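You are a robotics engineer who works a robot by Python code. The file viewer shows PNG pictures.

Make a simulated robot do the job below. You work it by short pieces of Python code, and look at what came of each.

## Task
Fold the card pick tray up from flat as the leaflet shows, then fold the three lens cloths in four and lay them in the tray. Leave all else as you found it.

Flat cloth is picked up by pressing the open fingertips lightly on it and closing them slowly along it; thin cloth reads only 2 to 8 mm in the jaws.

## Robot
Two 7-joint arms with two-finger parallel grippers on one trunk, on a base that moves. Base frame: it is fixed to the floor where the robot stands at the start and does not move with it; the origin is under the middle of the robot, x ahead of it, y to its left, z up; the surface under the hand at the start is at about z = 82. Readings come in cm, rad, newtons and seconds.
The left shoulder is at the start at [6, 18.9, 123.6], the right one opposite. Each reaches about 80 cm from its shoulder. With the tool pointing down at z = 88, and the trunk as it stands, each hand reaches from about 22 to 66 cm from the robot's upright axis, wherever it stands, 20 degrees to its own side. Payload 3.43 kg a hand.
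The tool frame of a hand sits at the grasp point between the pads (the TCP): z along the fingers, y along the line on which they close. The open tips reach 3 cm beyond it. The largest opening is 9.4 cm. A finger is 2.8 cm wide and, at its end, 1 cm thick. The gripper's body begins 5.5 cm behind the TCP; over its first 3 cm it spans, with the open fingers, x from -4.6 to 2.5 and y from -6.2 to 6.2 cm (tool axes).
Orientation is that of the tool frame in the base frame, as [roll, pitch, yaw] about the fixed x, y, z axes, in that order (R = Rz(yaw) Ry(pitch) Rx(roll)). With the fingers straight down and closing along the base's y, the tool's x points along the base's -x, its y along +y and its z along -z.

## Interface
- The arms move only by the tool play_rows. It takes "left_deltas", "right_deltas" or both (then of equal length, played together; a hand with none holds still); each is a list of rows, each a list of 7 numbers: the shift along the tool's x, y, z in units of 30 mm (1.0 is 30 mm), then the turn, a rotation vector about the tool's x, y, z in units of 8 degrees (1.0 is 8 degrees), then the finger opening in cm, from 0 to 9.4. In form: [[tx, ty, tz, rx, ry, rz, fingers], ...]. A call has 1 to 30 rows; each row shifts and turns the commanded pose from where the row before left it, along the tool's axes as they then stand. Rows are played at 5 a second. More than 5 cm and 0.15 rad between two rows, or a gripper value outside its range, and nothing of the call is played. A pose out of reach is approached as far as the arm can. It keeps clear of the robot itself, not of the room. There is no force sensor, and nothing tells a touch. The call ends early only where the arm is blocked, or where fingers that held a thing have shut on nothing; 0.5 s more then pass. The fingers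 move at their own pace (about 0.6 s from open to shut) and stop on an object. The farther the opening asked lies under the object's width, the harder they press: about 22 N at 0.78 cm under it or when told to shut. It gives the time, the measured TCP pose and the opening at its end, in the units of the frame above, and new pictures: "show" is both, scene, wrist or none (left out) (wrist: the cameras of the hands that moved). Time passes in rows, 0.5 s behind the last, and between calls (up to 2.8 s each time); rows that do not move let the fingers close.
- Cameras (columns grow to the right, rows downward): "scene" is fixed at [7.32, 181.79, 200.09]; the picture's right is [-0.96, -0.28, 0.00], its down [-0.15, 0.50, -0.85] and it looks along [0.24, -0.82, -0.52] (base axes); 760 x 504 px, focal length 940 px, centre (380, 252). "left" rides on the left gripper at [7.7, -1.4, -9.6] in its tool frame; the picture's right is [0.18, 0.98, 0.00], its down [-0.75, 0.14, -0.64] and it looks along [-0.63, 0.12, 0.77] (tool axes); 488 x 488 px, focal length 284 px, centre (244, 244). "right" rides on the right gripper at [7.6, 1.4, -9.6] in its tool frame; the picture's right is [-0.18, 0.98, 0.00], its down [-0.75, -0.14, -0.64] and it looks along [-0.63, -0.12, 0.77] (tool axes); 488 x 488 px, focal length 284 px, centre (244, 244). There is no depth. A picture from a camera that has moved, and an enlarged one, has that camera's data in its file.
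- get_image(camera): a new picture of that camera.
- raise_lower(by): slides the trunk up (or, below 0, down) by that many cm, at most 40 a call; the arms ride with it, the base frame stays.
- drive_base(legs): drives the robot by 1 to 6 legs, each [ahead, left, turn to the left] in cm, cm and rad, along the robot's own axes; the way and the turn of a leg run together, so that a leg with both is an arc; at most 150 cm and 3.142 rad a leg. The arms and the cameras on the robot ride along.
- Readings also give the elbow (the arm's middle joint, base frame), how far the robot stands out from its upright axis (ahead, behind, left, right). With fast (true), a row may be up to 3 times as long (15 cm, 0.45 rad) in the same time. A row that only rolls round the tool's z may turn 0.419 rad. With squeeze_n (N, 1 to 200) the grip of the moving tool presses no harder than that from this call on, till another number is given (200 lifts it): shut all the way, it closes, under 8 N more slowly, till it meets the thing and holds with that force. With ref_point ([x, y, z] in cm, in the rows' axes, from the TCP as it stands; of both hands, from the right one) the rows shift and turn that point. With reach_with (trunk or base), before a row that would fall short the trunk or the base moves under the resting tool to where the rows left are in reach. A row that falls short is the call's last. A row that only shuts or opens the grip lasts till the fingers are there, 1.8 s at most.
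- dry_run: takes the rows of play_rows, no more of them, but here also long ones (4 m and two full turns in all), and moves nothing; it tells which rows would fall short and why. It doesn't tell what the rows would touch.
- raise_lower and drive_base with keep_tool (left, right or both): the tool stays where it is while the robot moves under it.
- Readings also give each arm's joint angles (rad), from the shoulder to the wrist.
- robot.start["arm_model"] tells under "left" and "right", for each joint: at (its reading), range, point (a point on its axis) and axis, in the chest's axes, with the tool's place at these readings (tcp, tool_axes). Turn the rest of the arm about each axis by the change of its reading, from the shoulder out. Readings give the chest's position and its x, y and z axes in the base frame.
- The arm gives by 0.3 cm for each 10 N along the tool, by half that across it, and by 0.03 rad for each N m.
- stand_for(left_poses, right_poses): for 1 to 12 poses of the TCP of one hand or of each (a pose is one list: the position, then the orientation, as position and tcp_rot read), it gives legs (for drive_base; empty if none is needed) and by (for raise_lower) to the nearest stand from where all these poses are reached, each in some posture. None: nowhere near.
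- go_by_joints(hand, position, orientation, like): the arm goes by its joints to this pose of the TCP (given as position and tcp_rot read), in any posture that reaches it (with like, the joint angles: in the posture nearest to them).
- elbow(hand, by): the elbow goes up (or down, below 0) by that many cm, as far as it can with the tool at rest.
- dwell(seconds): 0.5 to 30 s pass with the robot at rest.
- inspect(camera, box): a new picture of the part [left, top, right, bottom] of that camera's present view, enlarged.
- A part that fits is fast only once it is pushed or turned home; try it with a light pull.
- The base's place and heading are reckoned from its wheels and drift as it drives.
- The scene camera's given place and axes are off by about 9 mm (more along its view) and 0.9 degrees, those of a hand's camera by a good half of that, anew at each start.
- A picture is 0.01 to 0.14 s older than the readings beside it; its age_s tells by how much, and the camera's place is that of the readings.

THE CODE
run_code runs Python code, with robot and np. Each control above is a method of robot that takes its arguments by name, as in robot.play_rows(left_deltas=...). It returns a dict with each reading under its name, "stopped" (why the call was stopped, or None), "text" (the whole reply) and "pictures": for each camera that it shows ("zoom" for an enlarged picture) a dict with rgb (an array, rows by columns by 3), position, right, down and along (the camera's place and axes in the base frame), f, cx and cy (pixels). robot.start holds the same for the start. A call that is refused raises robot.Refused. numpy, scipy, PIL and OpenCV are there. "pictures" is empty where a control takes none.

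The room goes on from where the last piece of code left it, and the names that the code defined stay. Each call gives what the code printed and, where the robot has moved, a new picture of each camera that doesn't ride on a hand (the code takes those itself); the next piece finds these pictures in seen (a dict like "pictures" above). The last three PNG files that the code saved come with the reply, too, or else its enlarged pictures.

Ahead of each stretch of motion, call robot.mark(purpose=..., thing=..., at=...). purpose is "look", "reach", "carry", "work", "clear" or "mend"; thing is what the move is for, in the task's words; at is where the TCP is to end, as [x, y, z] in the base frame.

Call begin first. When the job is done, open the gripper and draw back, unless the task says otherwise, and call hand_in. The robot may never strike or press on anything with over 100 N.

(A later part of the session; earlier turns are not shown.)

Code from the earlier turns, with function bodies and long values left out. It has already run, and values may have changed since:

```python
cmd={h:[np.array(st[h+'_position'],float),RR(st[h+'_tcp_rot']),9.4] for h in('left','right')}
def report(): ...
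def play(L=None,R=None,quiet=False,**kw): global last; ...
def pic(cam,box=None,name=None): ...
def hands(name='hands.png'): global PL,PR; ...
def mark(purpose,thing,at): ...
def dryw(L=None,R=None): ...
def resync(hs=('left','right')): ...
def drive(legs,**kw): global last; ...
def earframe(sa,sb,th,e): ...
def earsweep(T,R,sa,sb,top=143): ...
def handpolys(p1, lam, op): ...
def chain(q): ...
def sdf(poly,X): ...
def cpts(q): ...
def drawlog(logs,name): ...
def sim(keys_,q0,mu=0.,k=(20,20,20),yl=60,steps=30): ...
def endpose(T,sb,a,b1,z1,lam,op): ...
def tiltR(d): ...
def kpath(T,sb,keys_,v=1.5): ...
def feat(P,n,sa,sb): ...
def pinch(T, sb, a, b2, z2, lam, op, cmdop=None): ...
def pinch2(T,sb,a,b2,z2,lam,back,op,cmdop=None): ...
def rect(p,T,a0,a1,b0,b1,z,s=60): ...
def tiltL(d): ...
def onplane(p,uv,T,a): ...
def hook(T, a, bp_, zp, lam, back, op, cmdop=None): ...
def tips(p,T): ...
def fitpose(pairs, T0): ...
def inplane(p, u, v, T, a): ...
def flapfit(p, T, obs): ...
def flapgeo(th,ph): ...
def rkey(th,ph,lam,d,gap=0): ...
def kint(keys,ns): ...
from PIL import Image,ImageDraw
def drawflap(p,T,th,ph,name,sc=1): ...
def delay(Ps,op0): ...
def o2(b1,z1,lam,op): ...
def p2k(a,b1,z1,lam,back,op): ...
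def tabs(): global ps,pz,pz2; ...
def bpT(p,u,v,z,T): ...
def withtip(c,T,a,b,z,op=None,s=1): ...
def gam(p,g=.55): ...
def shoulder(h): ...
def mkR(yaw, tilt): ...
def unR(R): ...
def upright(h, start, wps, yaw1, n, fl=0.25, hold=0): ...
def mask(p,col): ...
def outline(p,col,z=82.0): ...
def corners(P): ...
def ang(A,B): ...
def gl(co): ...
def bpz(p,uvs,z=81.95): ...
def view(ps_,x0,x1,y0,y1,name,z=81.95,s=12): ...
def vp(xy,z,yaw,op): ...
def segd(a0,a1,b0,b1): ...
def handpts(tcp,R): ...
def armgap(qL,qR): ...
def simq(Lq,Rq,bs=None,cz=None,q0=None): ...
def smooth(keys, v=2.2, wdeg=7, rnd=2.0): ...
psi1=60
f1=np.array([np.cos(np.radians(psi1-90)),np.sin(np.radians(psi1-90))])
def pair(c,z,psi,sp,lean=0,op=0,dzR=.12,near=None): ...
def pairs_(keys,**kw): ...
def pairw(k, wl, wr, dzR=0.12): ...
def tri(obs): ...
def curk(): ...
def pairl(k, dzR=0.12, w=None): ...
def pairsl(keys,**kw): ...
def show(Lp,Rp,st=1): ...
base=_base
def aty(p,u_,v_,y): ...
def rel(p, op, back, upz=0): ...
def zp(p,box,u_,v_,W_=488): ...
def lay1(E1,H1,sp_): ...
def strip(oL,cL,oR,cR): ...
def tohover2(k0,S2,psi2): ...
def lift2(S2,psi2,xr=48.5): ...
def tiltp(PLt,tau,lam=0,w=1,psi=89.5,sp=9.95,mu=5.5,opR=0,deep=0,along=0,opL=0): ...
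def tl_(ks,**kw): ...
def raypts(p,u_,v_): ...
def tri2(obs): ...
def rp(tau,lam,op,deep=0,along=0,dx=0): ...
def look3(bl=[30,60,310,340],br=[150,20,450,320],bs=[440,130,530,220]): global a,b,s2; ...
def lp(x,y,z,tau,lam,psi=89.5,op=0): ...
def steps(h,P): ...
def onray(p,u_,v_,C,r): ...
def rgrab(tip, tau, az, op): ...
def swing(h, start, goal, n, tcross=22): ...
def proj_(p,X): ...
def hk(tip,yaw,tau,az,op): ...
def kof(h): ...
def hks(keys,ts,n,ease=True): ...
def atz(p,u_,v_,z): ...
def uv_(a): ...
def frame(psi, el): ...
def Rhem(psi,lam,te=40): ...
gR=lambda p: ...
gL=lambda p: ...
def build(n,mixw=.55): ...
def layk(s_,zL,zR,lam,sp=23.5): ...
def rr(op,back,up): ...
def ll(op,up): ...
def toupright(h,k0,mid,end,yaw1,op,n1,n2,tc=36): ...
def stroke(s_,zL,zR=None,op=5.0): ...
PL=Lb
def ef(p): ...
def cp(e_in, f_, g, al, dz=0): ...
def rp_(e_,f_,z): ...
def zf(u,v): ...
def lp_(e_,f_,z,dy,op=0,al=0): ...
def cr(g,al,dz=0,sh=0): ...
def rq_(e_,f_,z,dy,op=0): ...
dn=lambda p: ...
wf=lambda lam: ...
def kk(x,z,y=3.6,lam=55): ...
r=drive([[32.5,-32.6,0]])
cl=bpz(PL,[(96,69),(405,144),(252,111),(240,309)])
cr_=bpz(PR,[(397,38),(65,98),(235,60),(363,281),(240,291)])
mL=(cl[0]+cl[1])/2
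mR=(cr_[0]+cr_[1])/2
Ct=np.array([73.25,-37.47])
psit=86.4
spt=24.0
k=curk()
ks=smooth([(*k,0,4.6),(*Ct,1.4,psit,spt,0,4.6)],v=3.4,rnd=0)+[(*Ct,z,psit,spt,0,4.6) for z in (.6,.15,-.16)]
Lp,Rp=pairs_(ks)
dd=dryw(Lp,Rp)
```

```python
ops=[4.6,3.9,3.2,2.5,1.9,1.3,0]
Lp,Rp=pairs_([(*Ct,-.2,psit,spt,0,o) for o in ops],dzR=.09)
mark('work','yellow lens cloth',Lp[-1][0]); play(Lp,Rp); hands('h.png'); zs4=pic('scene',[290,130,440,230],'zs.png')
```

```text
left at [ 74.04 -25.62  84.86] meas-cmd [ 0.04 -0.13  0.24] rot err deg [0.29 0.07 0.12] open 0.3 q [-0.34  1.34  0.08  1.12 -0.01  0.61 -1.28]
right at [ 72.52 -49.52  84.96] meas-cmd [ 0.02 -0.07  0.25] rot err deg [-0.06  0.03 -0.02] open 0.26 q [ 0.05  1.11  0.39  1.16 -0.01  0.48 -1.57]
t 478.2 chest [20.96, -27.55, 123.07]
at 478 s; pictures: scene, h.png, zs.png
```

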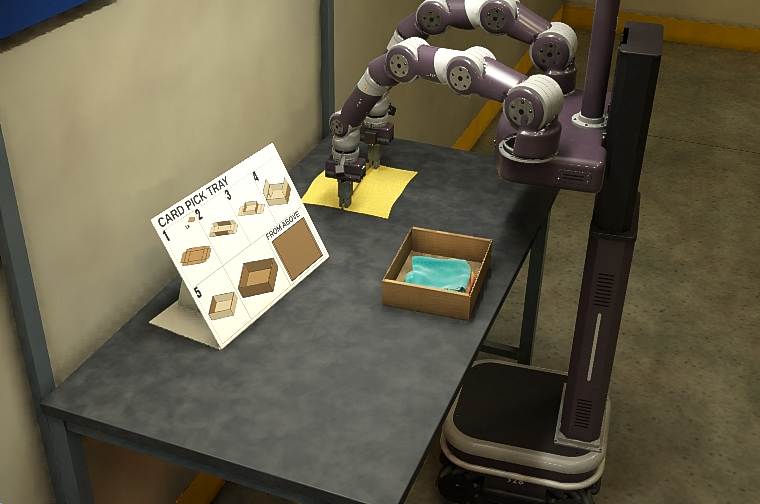

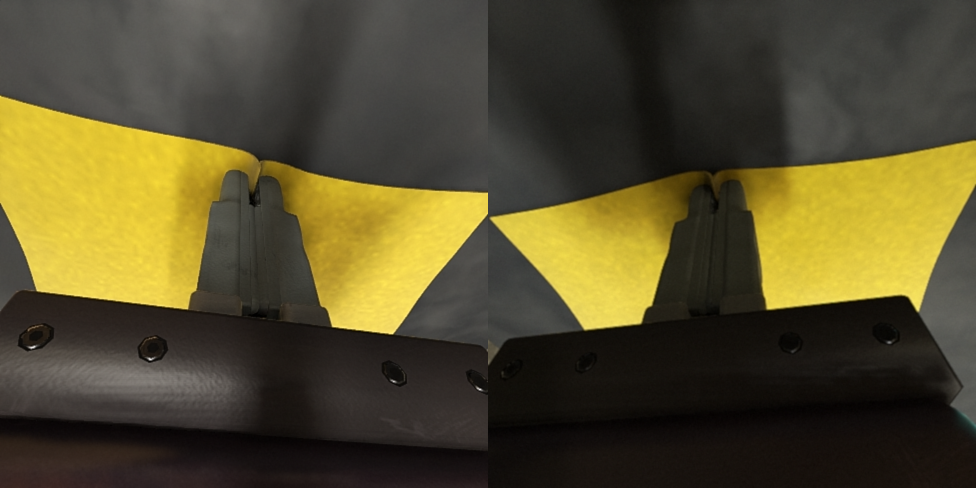

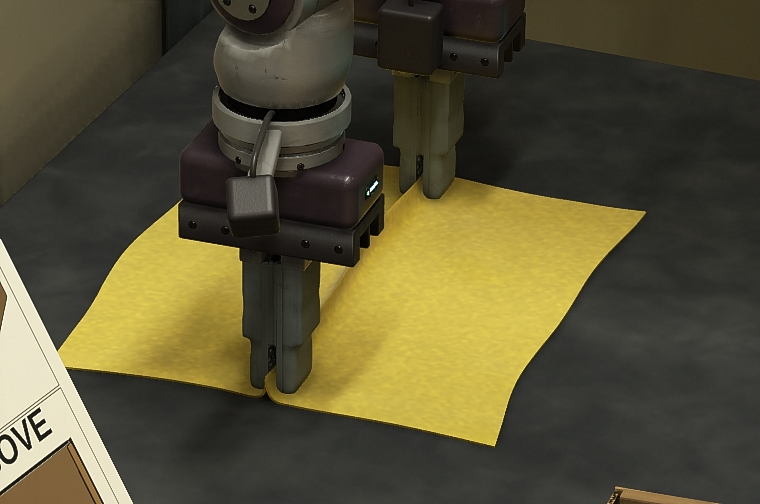

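```python
S1=np.array([65.6,-28.6]); E1=S1-6*f1; H1=E1+15.7*f1; print(H1,E1,f1)
ks=smooth([(*Ct,-.2,psit,spt,0,0),(*Ct,4,psit,spt,0,0),(*(Ct+[0,.3]),13.2,psit-2,spt,0,0),(*(Ct+[.2,1.2]),15,psit-10,spt,0,0),(*H1,14.7,psi1,spt,0,0)],v=2.3,wdeg=5,rnd=2)
Lp,Rp=pairs_(ks); dd=dryw(Lp,Rp); print(len(Lp),dd); show(Lp,Rp,3)
if 'every row' in dd:
    mark('work','yellow lens cloth',Lp[-1][0]); play(Lp,Rp); hands('h.png'); zs4=pic('scene',[290,110,440,230],'zs.png')
```

```text
[ 74.   -33.45] [ 60.4 -25.6] [ 0.87 -0.5 ]
12 every row is in reach
min gaps 16.6 14.7 15.9 ikerr 0.31
L [[0.0, 0.65], [0.0, 0.78], [0.0, 0.9], [0.0, 0.94]]
R [[-0.0, 0.52], [-0.0, 0.62], [-0.0, 0.7], [0.0, 0.65]]
left at [ 79.97 -23.12  99.55] meas-cmd [-0.03 -0.06  0.03] rot err deg [-0.1  -0.18  0.1 ] open 0.29 q [-0.26  1.17 -0.03  1.05  0.    0.95 -1.83]
right at [ 68.06 -43.94  99.7 ] meas-cmd [ 0.06 -0.1   0.06] rot err deg [0.1  0.18 0.14] open 0.26 q [-0.07  0.59  0.44  1.56  0.    0.55 -0.99]
t 481.4 chest [21.05, -27.53, 123.1]
at 482 s; pictures: scene, h.png, zs.png
```

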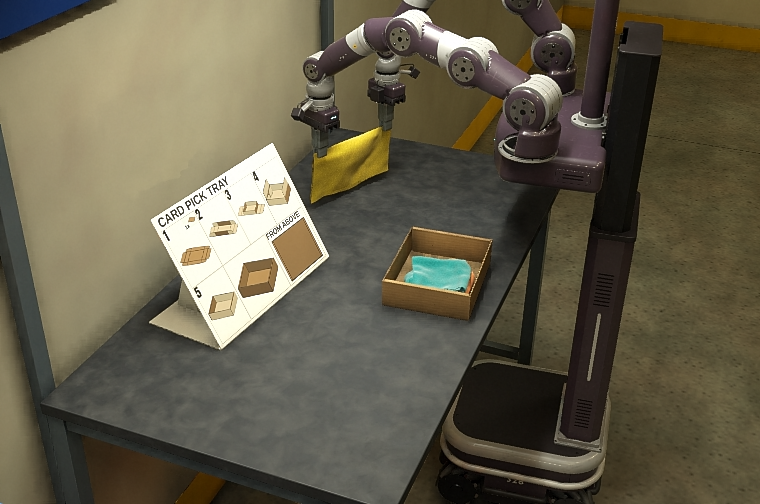

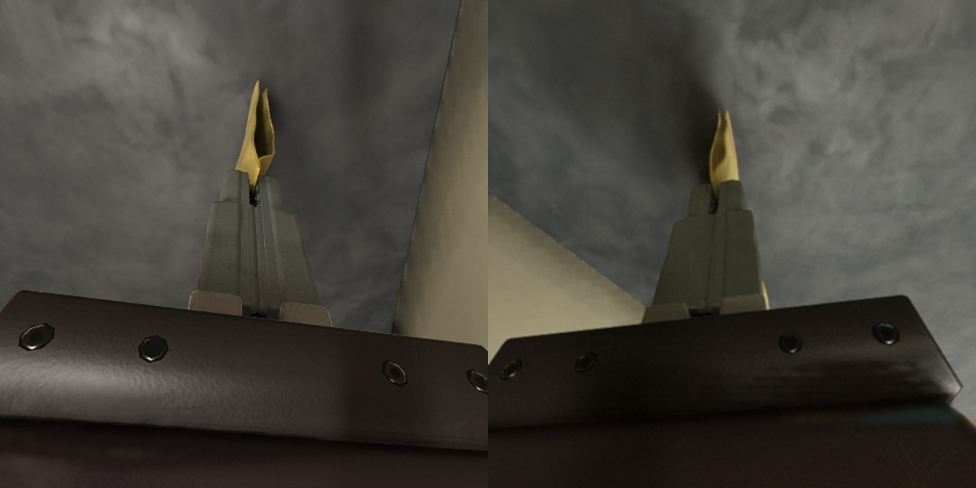

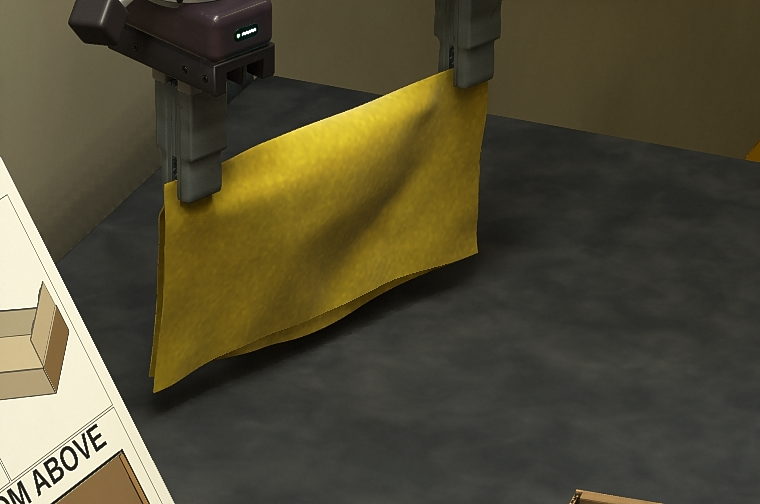

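```python
(Lp,Rp),(L2,R2)=lay1(E1,H1,spt); dd=dryw(Lp+L2,Rp+R2); print(dd)
if 'every row' in dd:
    mark('work','yellow lens cloth',Lp[-1][0]); play(Lp,Rp,quiet=True)
    mark('clear','yellow lens cloth',L2[-1][0]); play(L2,R2); hands('h.png'); zs4=pic('scene',[310,160,450,250],'zs.png')
```

```text
every row is in reach
left at [ 65.77 -14.86  89.91] meas-cmd [ 0.06 -0.05  0.09] rot err deg [0.2  0.12 0.1 ] open 5.02 q [-0.15  0.94  0.23  1.71 -0.01  0.26 -1.92]
right at [ 53.73 -35.71  90.1 ] meas-cmd [ 0.02 -0.12  0.16] rot err deg [-0.05  0.26  0.08] open 4.98 q [-0.39  0.51  0.84  1.74  0.01  0.07 -0.68]
t 487.3 chest [20.99, -27.47, 123.35]
at 487 s; pictures: scene, h.png, zs.png
```

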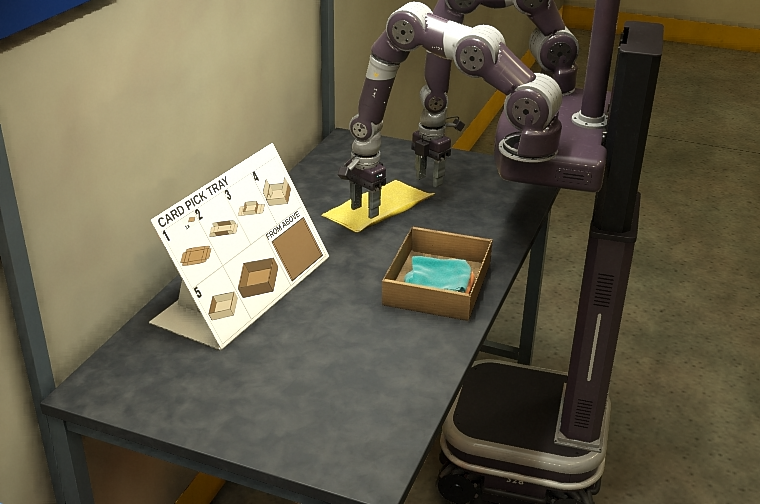

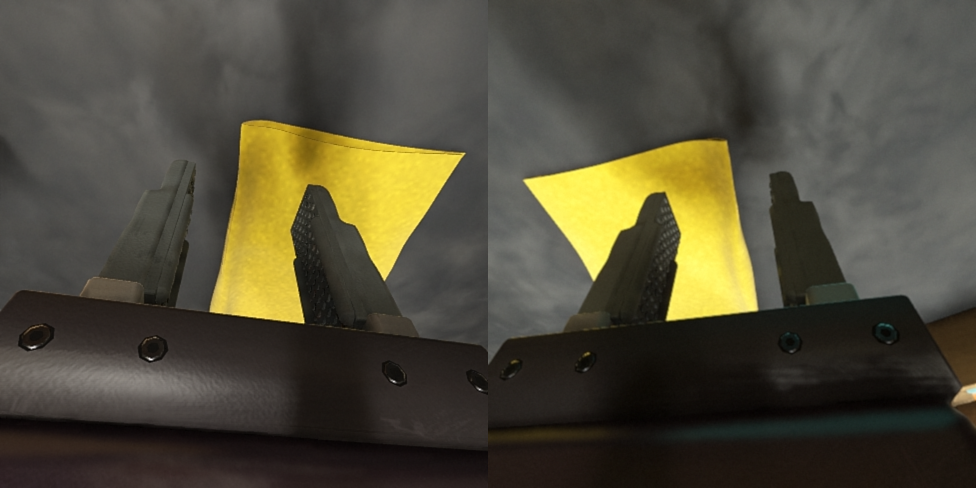

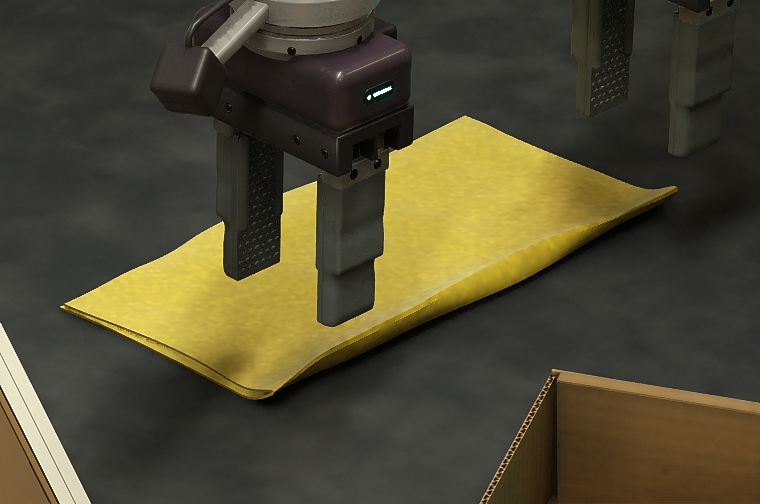

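```python
om,cm,d_,a_=strip((466,153),(242,123),(35,180),(238,139)); n_=np.array([d_[1],-d_[0]])
dn=lambda p:np.round([(p-om)@d_,(p-om)@n_],2).tolist()
print('L open',[dn(p) for p in bpz(PL,[(466,153),(440,190),(410,235),(386,280)],82.15)])
print('R open',[dn(p) for p in bpz(PR,[(35,180),(60,215),(85,250),(106,282)],82.15)])
for z in (82.4,83.0): print('L closed',z,[dn(p) for p in bpz(PL,[(242,123),(236,185),(222,255),(211,310)],z)],'R',[dn(p) for p in bpz(PR,[(238,139),(248,195),(262,255),(269,310)],z)])
print('scene closed',[dn(p) for p in bpz(zs4,[(275,392),(400,335),(520,280),(600,232),(677,190)],82.3)],'open',[dn(p) for p in bpz(zs4,[(61,307),(150,260),(220,222),(466,116)],82.1)])
za=pic('left',[300,110,488,298]); zb=pic('right',[0,130,188,318]); Image.fromarray((255*(np.hstack([za['rgb'],zb['rgb']])/255.)**1.6).astype(np.uint8)).save('h.png')
view([PL,PR,zs4],50,82,-48,-8,'v.png',z=82.2,s=11)
```

```text
[[78.36, -18.58], [66.2, -12.57], [64.72, -43.73], [52.47, -37.04]] dir 61.1 open mid [ 71.54 -31.16] closed mid [ 59.34 -24.81] width 13.76
L open [[14.32, -0.14], [11.79, -0.15], [8.0, -0.04], [3.19, 0.6]]
R open [[-14.32, 0.06], [-11.47, 0.12], [-8.02, 0.19], [-4.21, 0.43]]
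L closed 82.4 [[13.69, -13.65], [9.86, -13.37], [3.69, -13.49], [-3.38, -13.62]] R [[-14.36, -13.85], [-10.48, -13.72], [-4.81, -13.78], [2.44, -13.31]]
L closed 83.0 [[13.87, -13.67], [10.18, -13.41], [4.24, -13.51], [-2.57, -13.64]] R [[-14.56, -13.91], [-10.82, -13.77], [-5.35, -13.84], [1.65, -13.38]]
scene closed [[14.24, -13.25], [6.27, -13.43], [-1.71, -13.59], [-8.06, -12.9], [-14.06, -12.52]] open [[15.8, -0.28], [9.58, 0.25], [4.46, 0.76], [-12.48, 0.5]]
at 487 s; pictures: h.png, v.png
```

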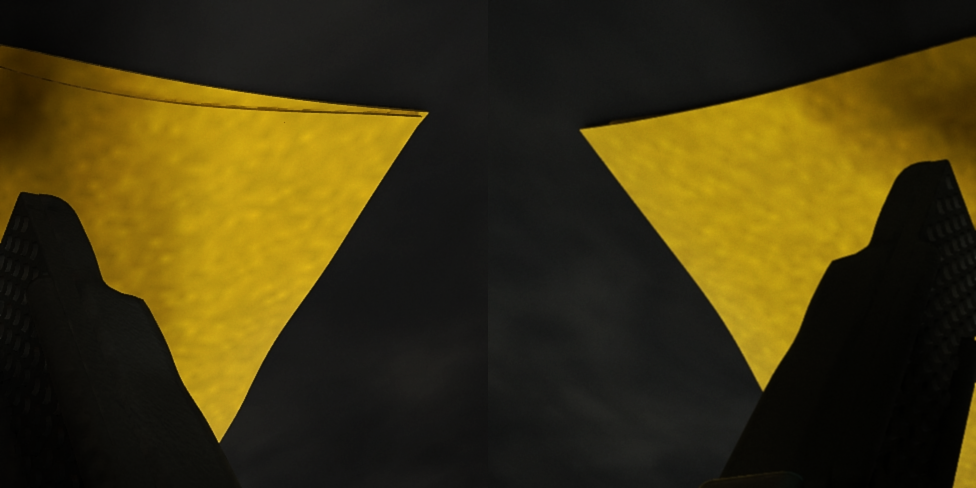

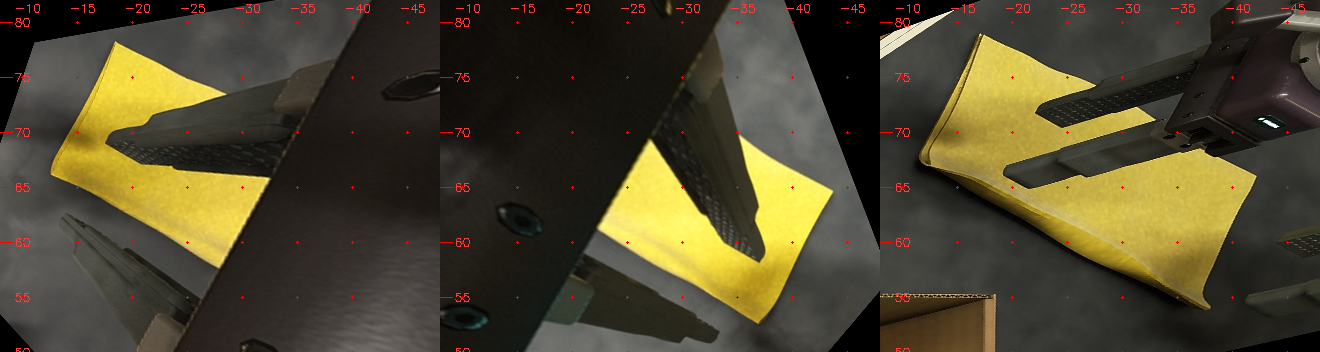

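```python
S2=om+.6*d_-7.8*n_; psi2=a_+90.3; sp2=9.45; mu2=6.4
k0=(*(E1-.8*f1),5,psi1,spt,0,5.0)
ks=smooth([k0,(*S2,6,135,13.5,0,4.6)],v=3.5,wdeg=7.4,rnd=0)[:-1]
ks+=kint([ks[-1],(*S2,3.6,psi2,sp2,mu2,4.5)],[4])
Lp,Rp=pairs_(ks,near=1,dzR=0); print(len(Lp),steps('left',Lp),steps('right',Rp)); show(Lp,Rp,3); dd=dryw(Lp,Rp); print(dd)
if 'every row' in dd:
    mark('reach','yellow lens cloth',Lp[-1][0]); play(Lp,Rp); hands('h.png'); zs4=pic('scene',[310,160,450,250],'zs.png')
    za=pic('right',[90,50,390,250]); im=za['rgb'].astype(float).mean(2); lo,hi=np.percentile(im[im>im.mean()],[2,99]); Image.fromarray(np.clip((im-lo)/(hi-lo)*255,0,255).astype(np.uint8)).save('zr.png')
```

```text
15 (0.122, np.float64(1.06)) (0.122, np.float64(1.93))
min gaps 5.1 2.5 5.0 ikerr 0.0
L [[0.0, 0.28], [0.0, 0.25], [0.0, 0.22], [0.0, 0.23], [0.0, 0.17]]
R [[0.01, 0.07], [0.0, 0.22], [0.0, 0.38], [0.0, 0.53], [0.08, 0.64]]
every row is in reach
left at [ 60.55 -24.46  88.46] meas-cmd [0.   0.   0.06] rot err deg [-0.   -0.04  0.09] open 4.42 q [-0.43  0.9   0.32  1.83  0.11 -0.02 -0.16]
right at [ 69.45 -29.36  88.53] meas-cmd [ 0.01 -0.07  0.13] rot err deg [-0.05 -0.02 -0.01] open 4.67 q [-0.35  1.02  0.46  1.08  0.14  0.66 -2.41]
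t 490.9 chest [21.02, -27.5, 123.36]
at 491 s; pictures: scene, h.png, zs.png, zr.png
```

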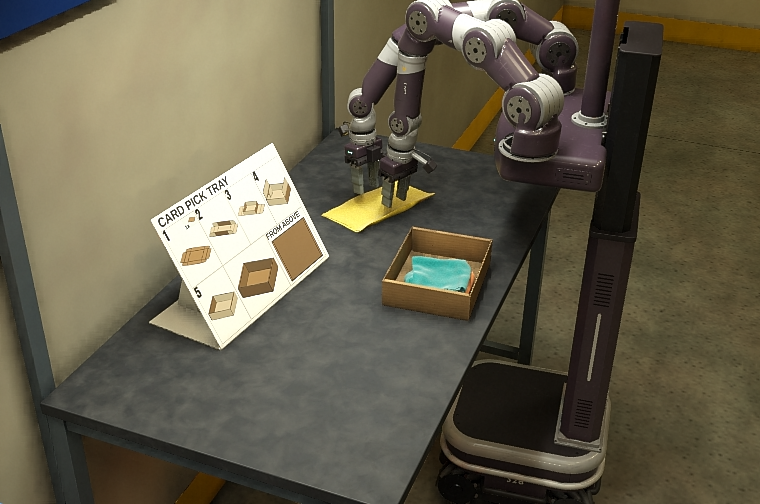

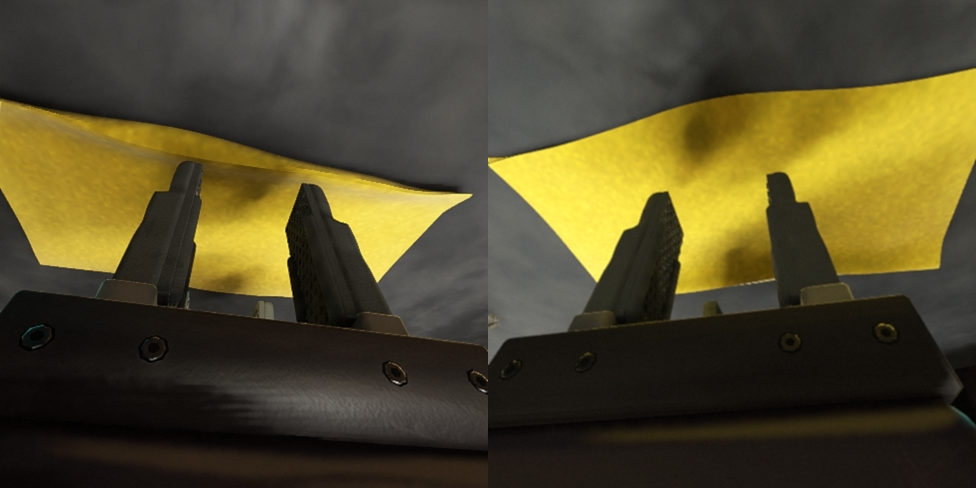

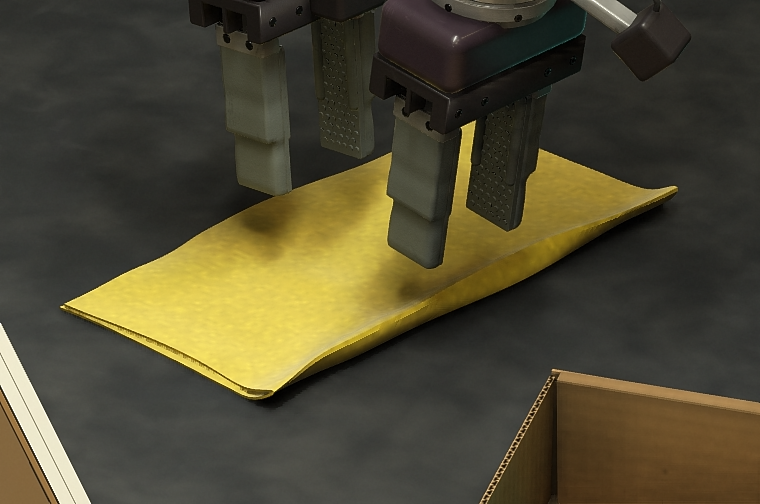

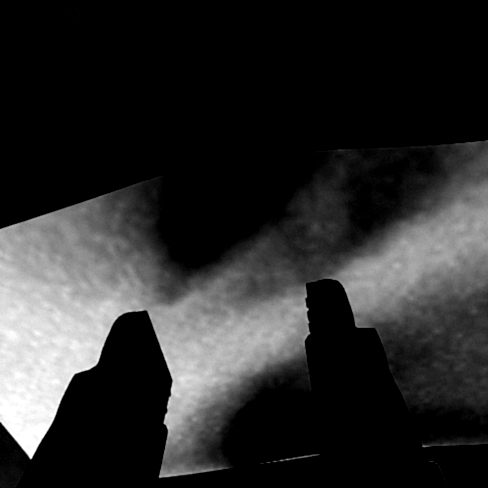

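```python
print('closed',[dn(p) for p in bpz(PL,[(175,127),(250,147),(330,165)],82.3)],'open',[dn(p) for p in bpz(PR,[(170,113),(230,95),(300,90)],82.15)])
print('tips',dn((cmd['left'][0]+3*cmd['left'][1][:,2])[:2]),dn((cmd['right'][0]+3*cmd['right'][1][:,2])[:2]))
Lp,Rp=pairs_([(*S2,z,psi2,sp2,mu2,4.5) for z in (2.3,1.1,.45,.1)],near=1,dzR=-.03); dd=dryw(Lp,Rp); print(dd)
if 'every row' in dd:
    mark('reach','yellow lens cloth',Lp[-1][0]); play(Lp,Rp); hands('h.png'); zs4=pic('scene',[310,160,450,250],'zs.png')
```

```text
closed [[-3.47, -13.82], [0.49, -13.55], [5.09, -13.44]] open [[3.22, 0.96], [0.03, 1.24], [-3.36, 0.84]]
tips [0.58, -12.52] [0.62, -3.08]
every row is in reach
left at [ 60.57 -24.54  85.08] meas-cmd [ 0.02 -0.08  0.18] rot err deg [ 0.1  -0.1  -0.01] open 4.42 q [-0.43  0.99  0.35  1.74  0.06 -0.05 -0.12]
right at [ 69.42 -29.44  85.13] meas-cmd [-0.02 -0.15  0.26] rot err deg [-0.1   0.01 -0.12] open 4.4 q [-0.35  1.13  0.45  1.01  0.14  0.64 -2.41]
t 492.2 chest [20.93, -27.49, 123.37]
at 492 s; pictures: scene, h.png, zs.png
```

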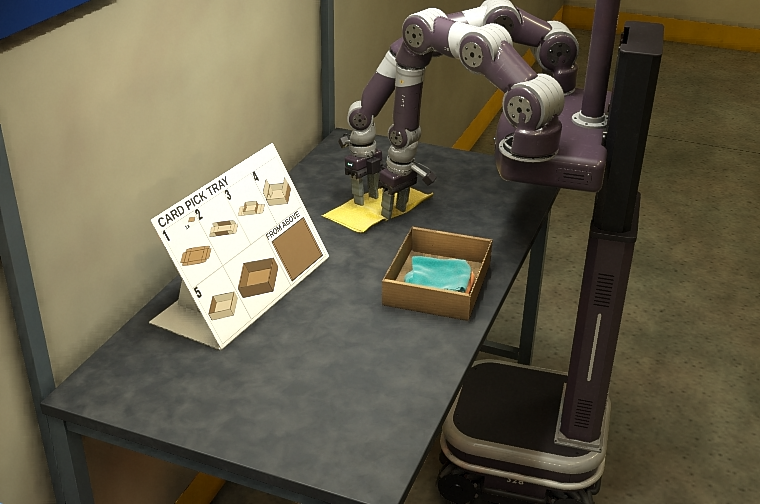

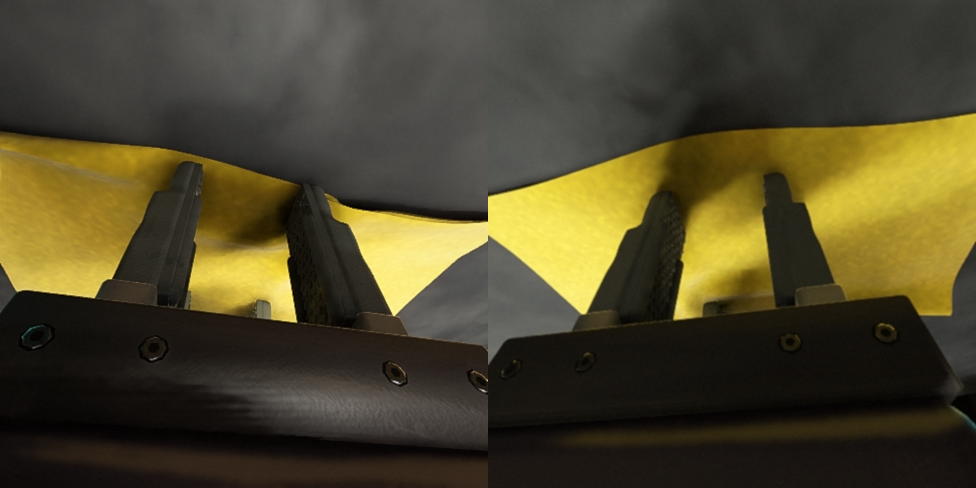

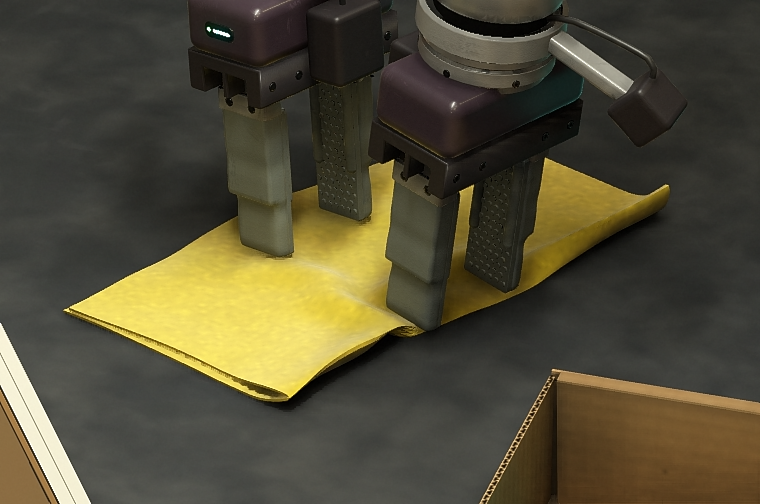

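```python
ops=[4.0,3.45,2.9,2.35,1.8,1.3,0]
Lp,Rp=pairs_([(*S2,.09+.006*i,psi2,sp2,mu2,o) for i,o in enumerate(ops)],near=1,dzR=-.03)
mark('work','yellow lens cloth',Lp[-1][0]); play(Lp,Rp)
za=pic('left',[180,100,340,260]); zb=pic('right',[150,90,320,260]); zs4=pic('scene',[320,175,440,250],'zs.png')
Image.fromarray(np.hstack([za['rgb'],zb['rgb']])).save('h.png')
```

```text
left at [ 60.59 -24.52  85.04] meas-cmd [ 0.04 -0.06  0.11] rot err deg [ 0.16  0.26 -0.03] open 0.45 q [-0.43  0.99  0.36  1.73  0.03 -0.04 -0.08]
right at [ 69.47 -29.4   85.19] meas-cmd [ 0.03 -0.11  0.29] rot err deg [ 0.12  0.02 -0.14] open 0.75 q [-0.35  1.13  0.45  1.01  0.14  0.64 -2.42]
t 499.9 chest [20.94, -27.5, 123.36]
at 500 s; pictures: scene, zs.png, h.png
```

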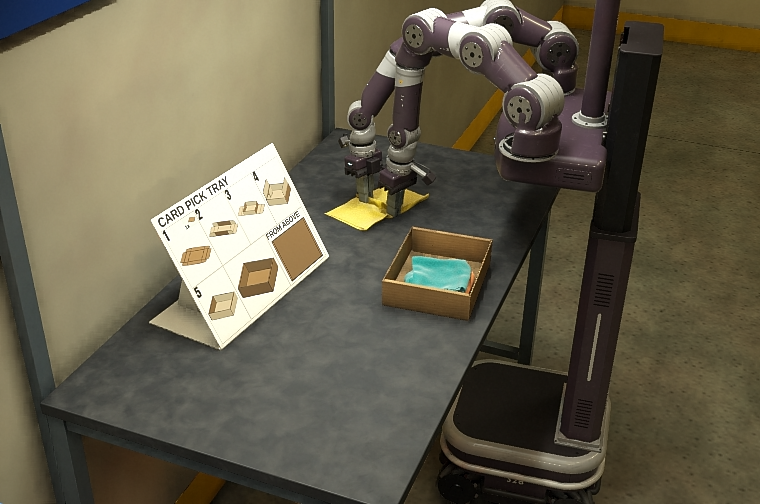

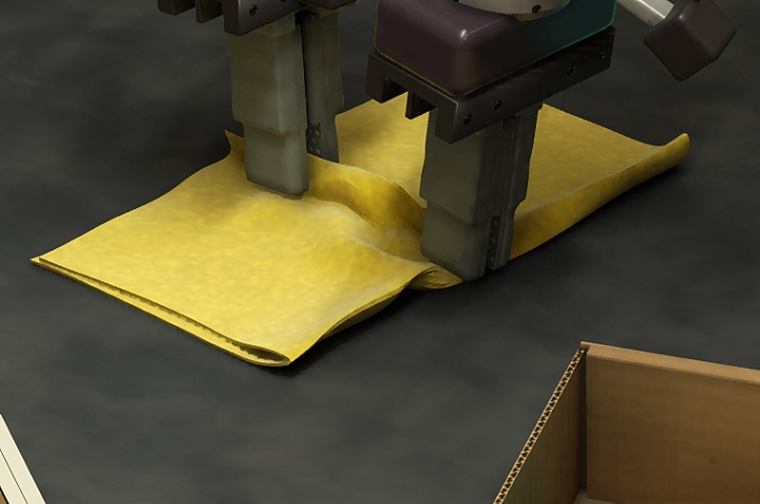

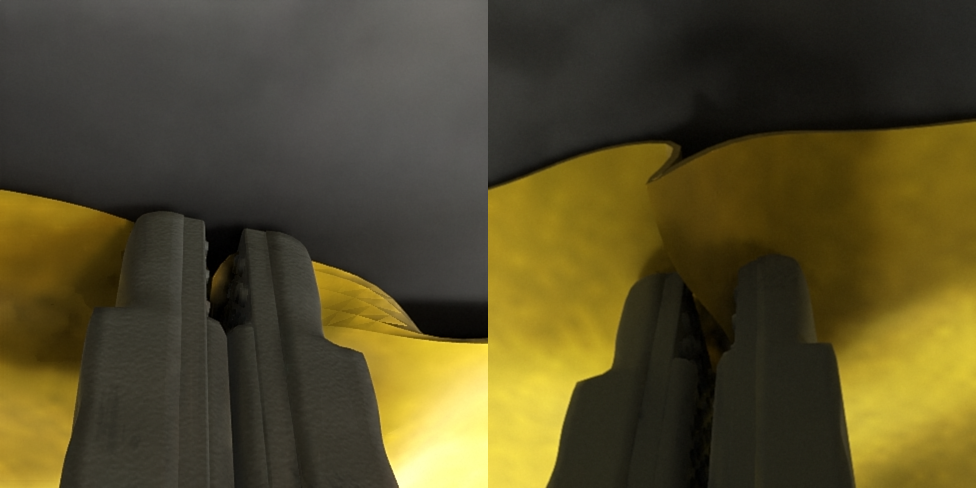

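```python
Lp,Rp=pairs_([(*S2,z,psi2,sp2,mu2,0) for z in (.35,.7,1.3,2.3,3.6,5,6.5)],near=1,dzR=.0)
mark('work','yellow lens cloth',Lp[-1][0]); play(Lp,Rp); hands('h.png'); zs4=pic('scene',[315,160,445,248],'zs.png')
zb=pic('right',[130,50,330,250],'zr.png')
```

```text
left at [ 60.54 -24.49  91.43] meas-cmd [-0.01 -0.03  0.13] rot err deg [ 0.11  0.29 -0.03] open 0.45 q [-0.43  0.8   0.33  1.86 -0.01  0.04 -0.04]
right at [ 69.37 -29.43  91.48] meas-cmd [-0.07 -0.14  0.18] rot err deg [ 0.12  0.15 -0.19] open 0.38 q [-0.35  0.94  0.46  1.13  0.13  0.69 -2.4 ]
t 501.8 chest [20.98, -27.49, 123.35]
at 502 s; pictures: scene, h.png, zs.png, zr.png
```

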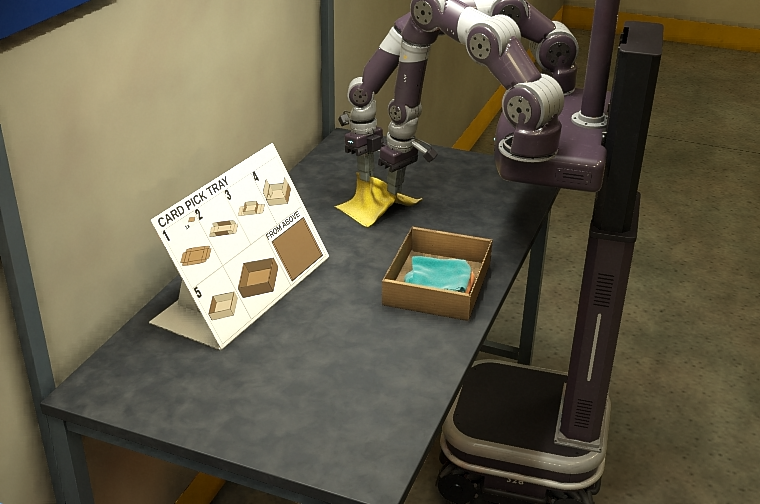

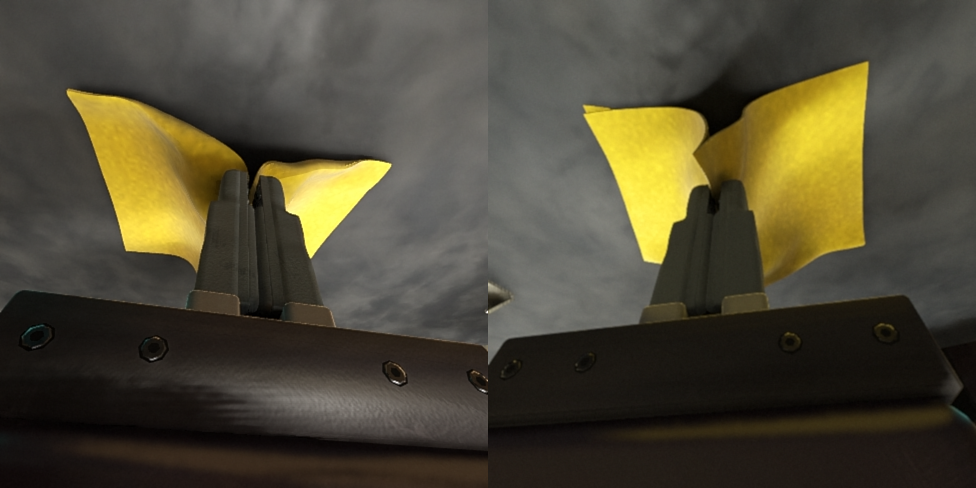

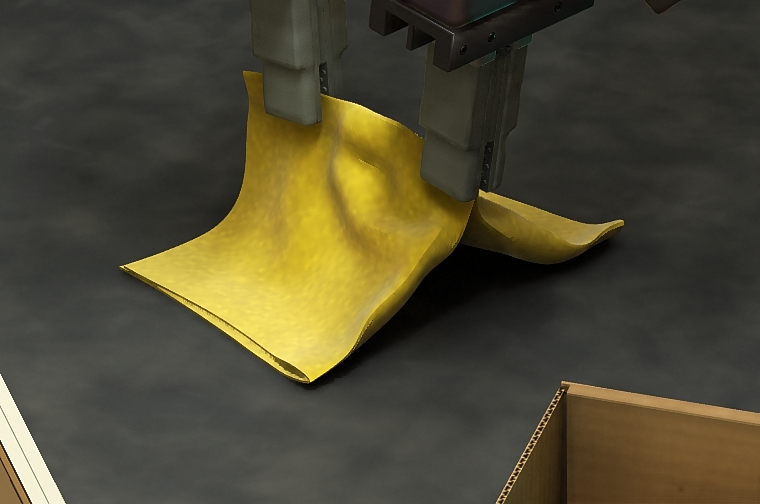

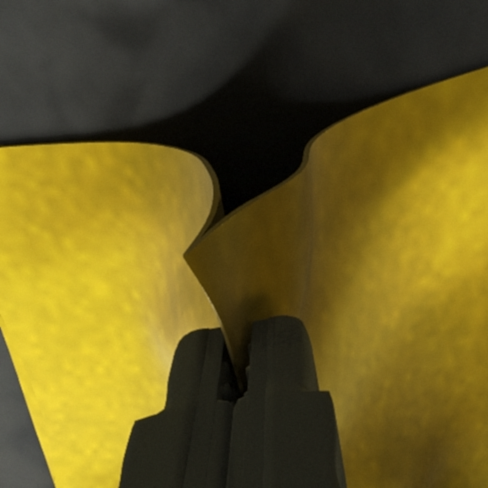

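```python
bx,by,_=base(); C2=np.array([bx+47.5,by])
ks=smooth([(*S2,6.5,psi2,sp2,mu2,0),(*S2,13.5,psi2,sp2,mu2,0),(*(S2+(C2-S2)*.25),16.5,135,sp2,mu2,0),(*C2,20,89.5,9.55,6.3,0)],v=2.0,wdeg=6.5,rnd=1.5)
P_=[pairw(k,np.clip((psi2-k[3]-8)/35,0,1),1,dzR=.05) for k in ks]; Lp=[p[0] for p in P_]; Rp=[p[1] for p in P_]
K=np.array([(*C2,20,89.5,9.55,6.3,0,0),(bx+49.5,by,20.8,89.5,9.55,6.3,0,14),(bx+54.5,by,21.8,89.5,9.55,6.5,0,36),(bx+59,by,22,89.5,9.55,7.3,0,55)])
P_=[pairl(k,dzR=.05,w=wf(k[7])) for k in kint(K,[2,4,4])]; Lp+=[p[0] for p in P_]; Rp+=[p[1] for p in P_]
print(len(Lp),steps('left',Lp),steps('right',Rp)); show(Lp,Rp,2); dd=dryw(Lp,Rp); print(dd)
if 'every row' in dd:
    mark('work','yellow lens cloth',Lp[14][0]); play(Lp[:5],Rp[:5]); hands('h.png'); zs4=pic('scene',[315,140,455,240],'zs.png')
```

```text
25 (0.129, np.float64(1.9)) (0.129, np.float64(1.9))
min gaps 4.8 1.8 3.8 ikerr 0.0
L [[0.01, 0.09], [0.0, 0.19], [0.0, 0.29], [0.03, 0.38], [0.09, 0.46], [0.16, 0.56], [0.16, 0.66], [0.16, 0.74], [0.0, 0.44], [0.0, 0.17], [-0.0, -0.11], [0.19, -0.36], [0.22, -0.59]]
R [[0.13, 0.73], [0.12, 0.8], [0.12, 0.85], [0.13, 0.86], [0.14, 0.83], [0.15, 0.8], [0.16, 0.78], [0.16, 0.75], [0.0, 0.45], [0.0, 0.17], [-0.01, -0.11], [0.23, -0.35], [0.26, -0.58]]
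every row is in reach
left at [ 61.08 -24.28  99.27] meas-cmd [ 0.11 -0.1   0.14] rot err deg [ 0.14  0.27 -0.25] open 0.45 q [-0.42  0.59  0.27  1.96 -0.01  0.22 -0.14]
right at [ 69.42 -29.82  99.32] meas-cmd [-0.05 -0.16  0.15] rot err deg [ 0.05  0.12 -0.03] open 0.38 q [-0.34  0.74  0.44  1.24  0.12  0.79 -2.32]
t 503.6 chest [20.97, -27.5, 123.35]
at 504 s; pictures: scene, h.png, zs.png
```

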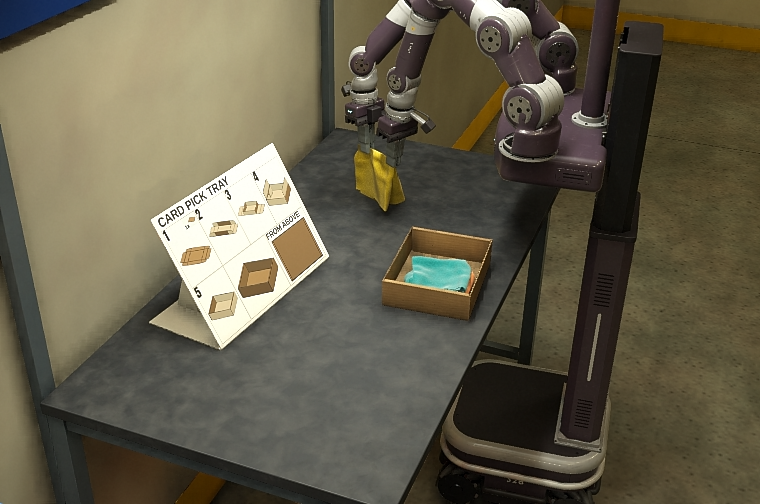

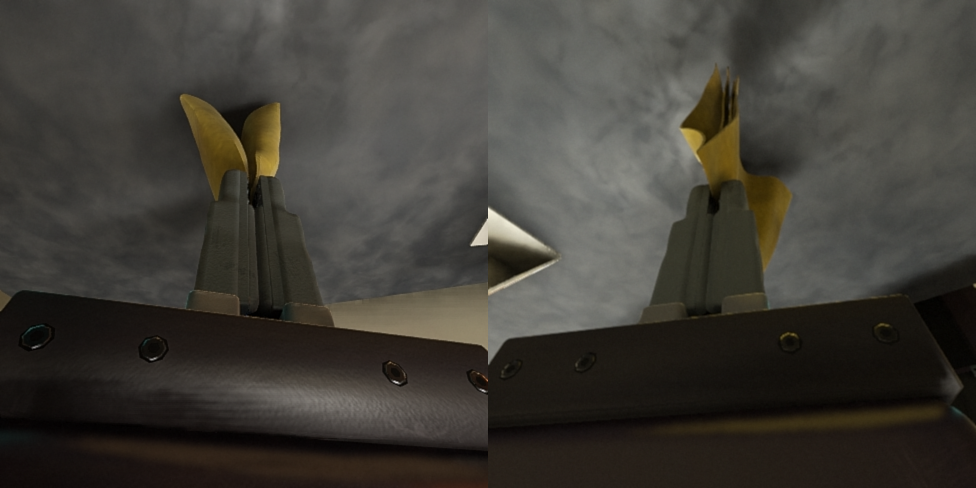

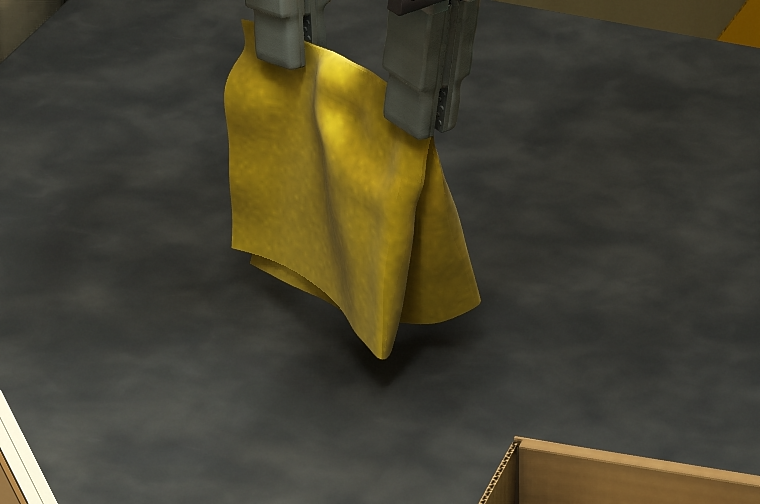

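```python
mark('carry','yellow lens cloth',Lp[-1][0]); ok=play(Lp[5:],Rp[5:]); hands('h.png'); zs4=pic('scene',[280,90,420,210],'zs.png'); print(base())
```

```text
left at [ 77.5  -22.31 105.6 ] meas-cmd [ 0.07 -0.17  0.07] rot err deg [-0.01 -0.05  0.09] open 0.42 q [-0.3   0.59  0.41  1.84  0.2  -0.68 -1.55]
right at [ 77.38 -32.63 105.61] meas-cmd [ 0.04 -0.18  0.03] rot err deg [-0.02  0.24 -0.04] open 0.35 q [-0.34  0.41  0.76  1.59  0.27 -0.58 -1.61]
t 508.5 chest [21.05, -27.49, 123.36]
(20.82, -27.32, -0.01)
at 509 s; pictures: scene, h.png, zs.png
```

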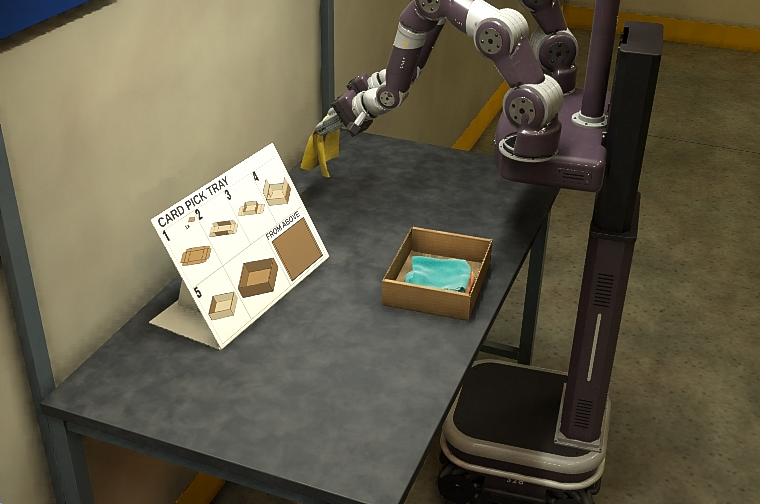

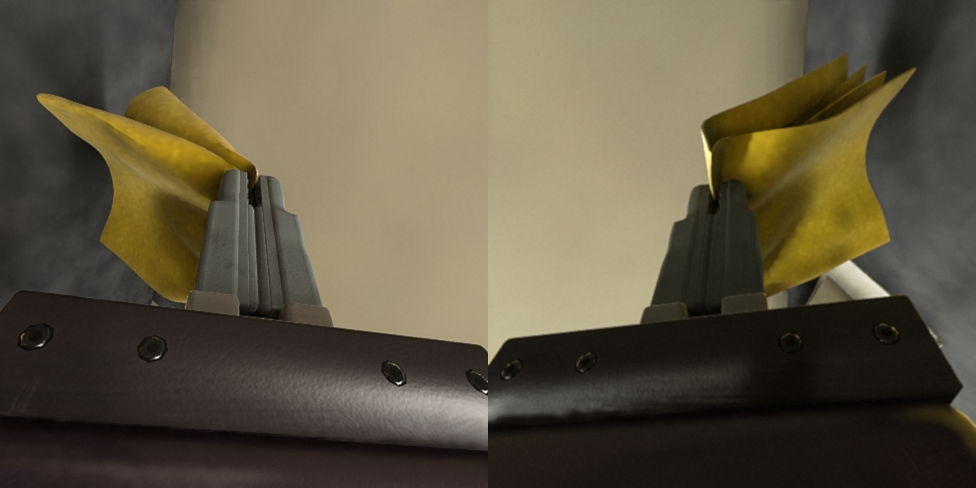

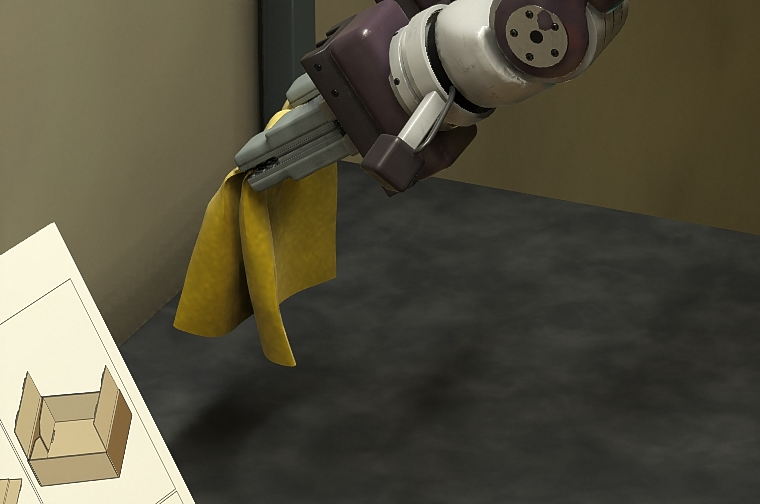

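```python
mark('carry','yellow lens cloth',np.array([45.0,10.5,105.6]))
r=drive([[-32.7,32.3,0]]); resync(); report(); print(base())
hands('h.png'); zs4=pic('scene',[360,170,520,330],'zs.png'); print(np.round(curk(),2))
```

```text
None [-12.31, 6.11, -0.015] [60.0, 25.0, 27.0, 27.0]
left at [ 44.48  10.64 105.51] meas-cmd [-0.06  0.    0.1 ] rot err deg [0. 0. 0.] open 0.42 q [-0.3   0.59  0.41  1.84  0.2  -0.68 -1.55]
right at [ 44.33   0.33 105.53] meas-cmd [-0.06  0.    0.1 ] rot err deg [0. 0. 0.] open 0.35 q [-0.34  0.41  0.75  1.58  0.27 -0.58 -1.61]
t 511.9 chest [-12.05, 5.62, 123.35]
(-12.31, 6.11, -0.015)
[46.9   5.46 21.88 89.08  9.55]
at 512 s; pictures: scene, h.png, zs.png
```

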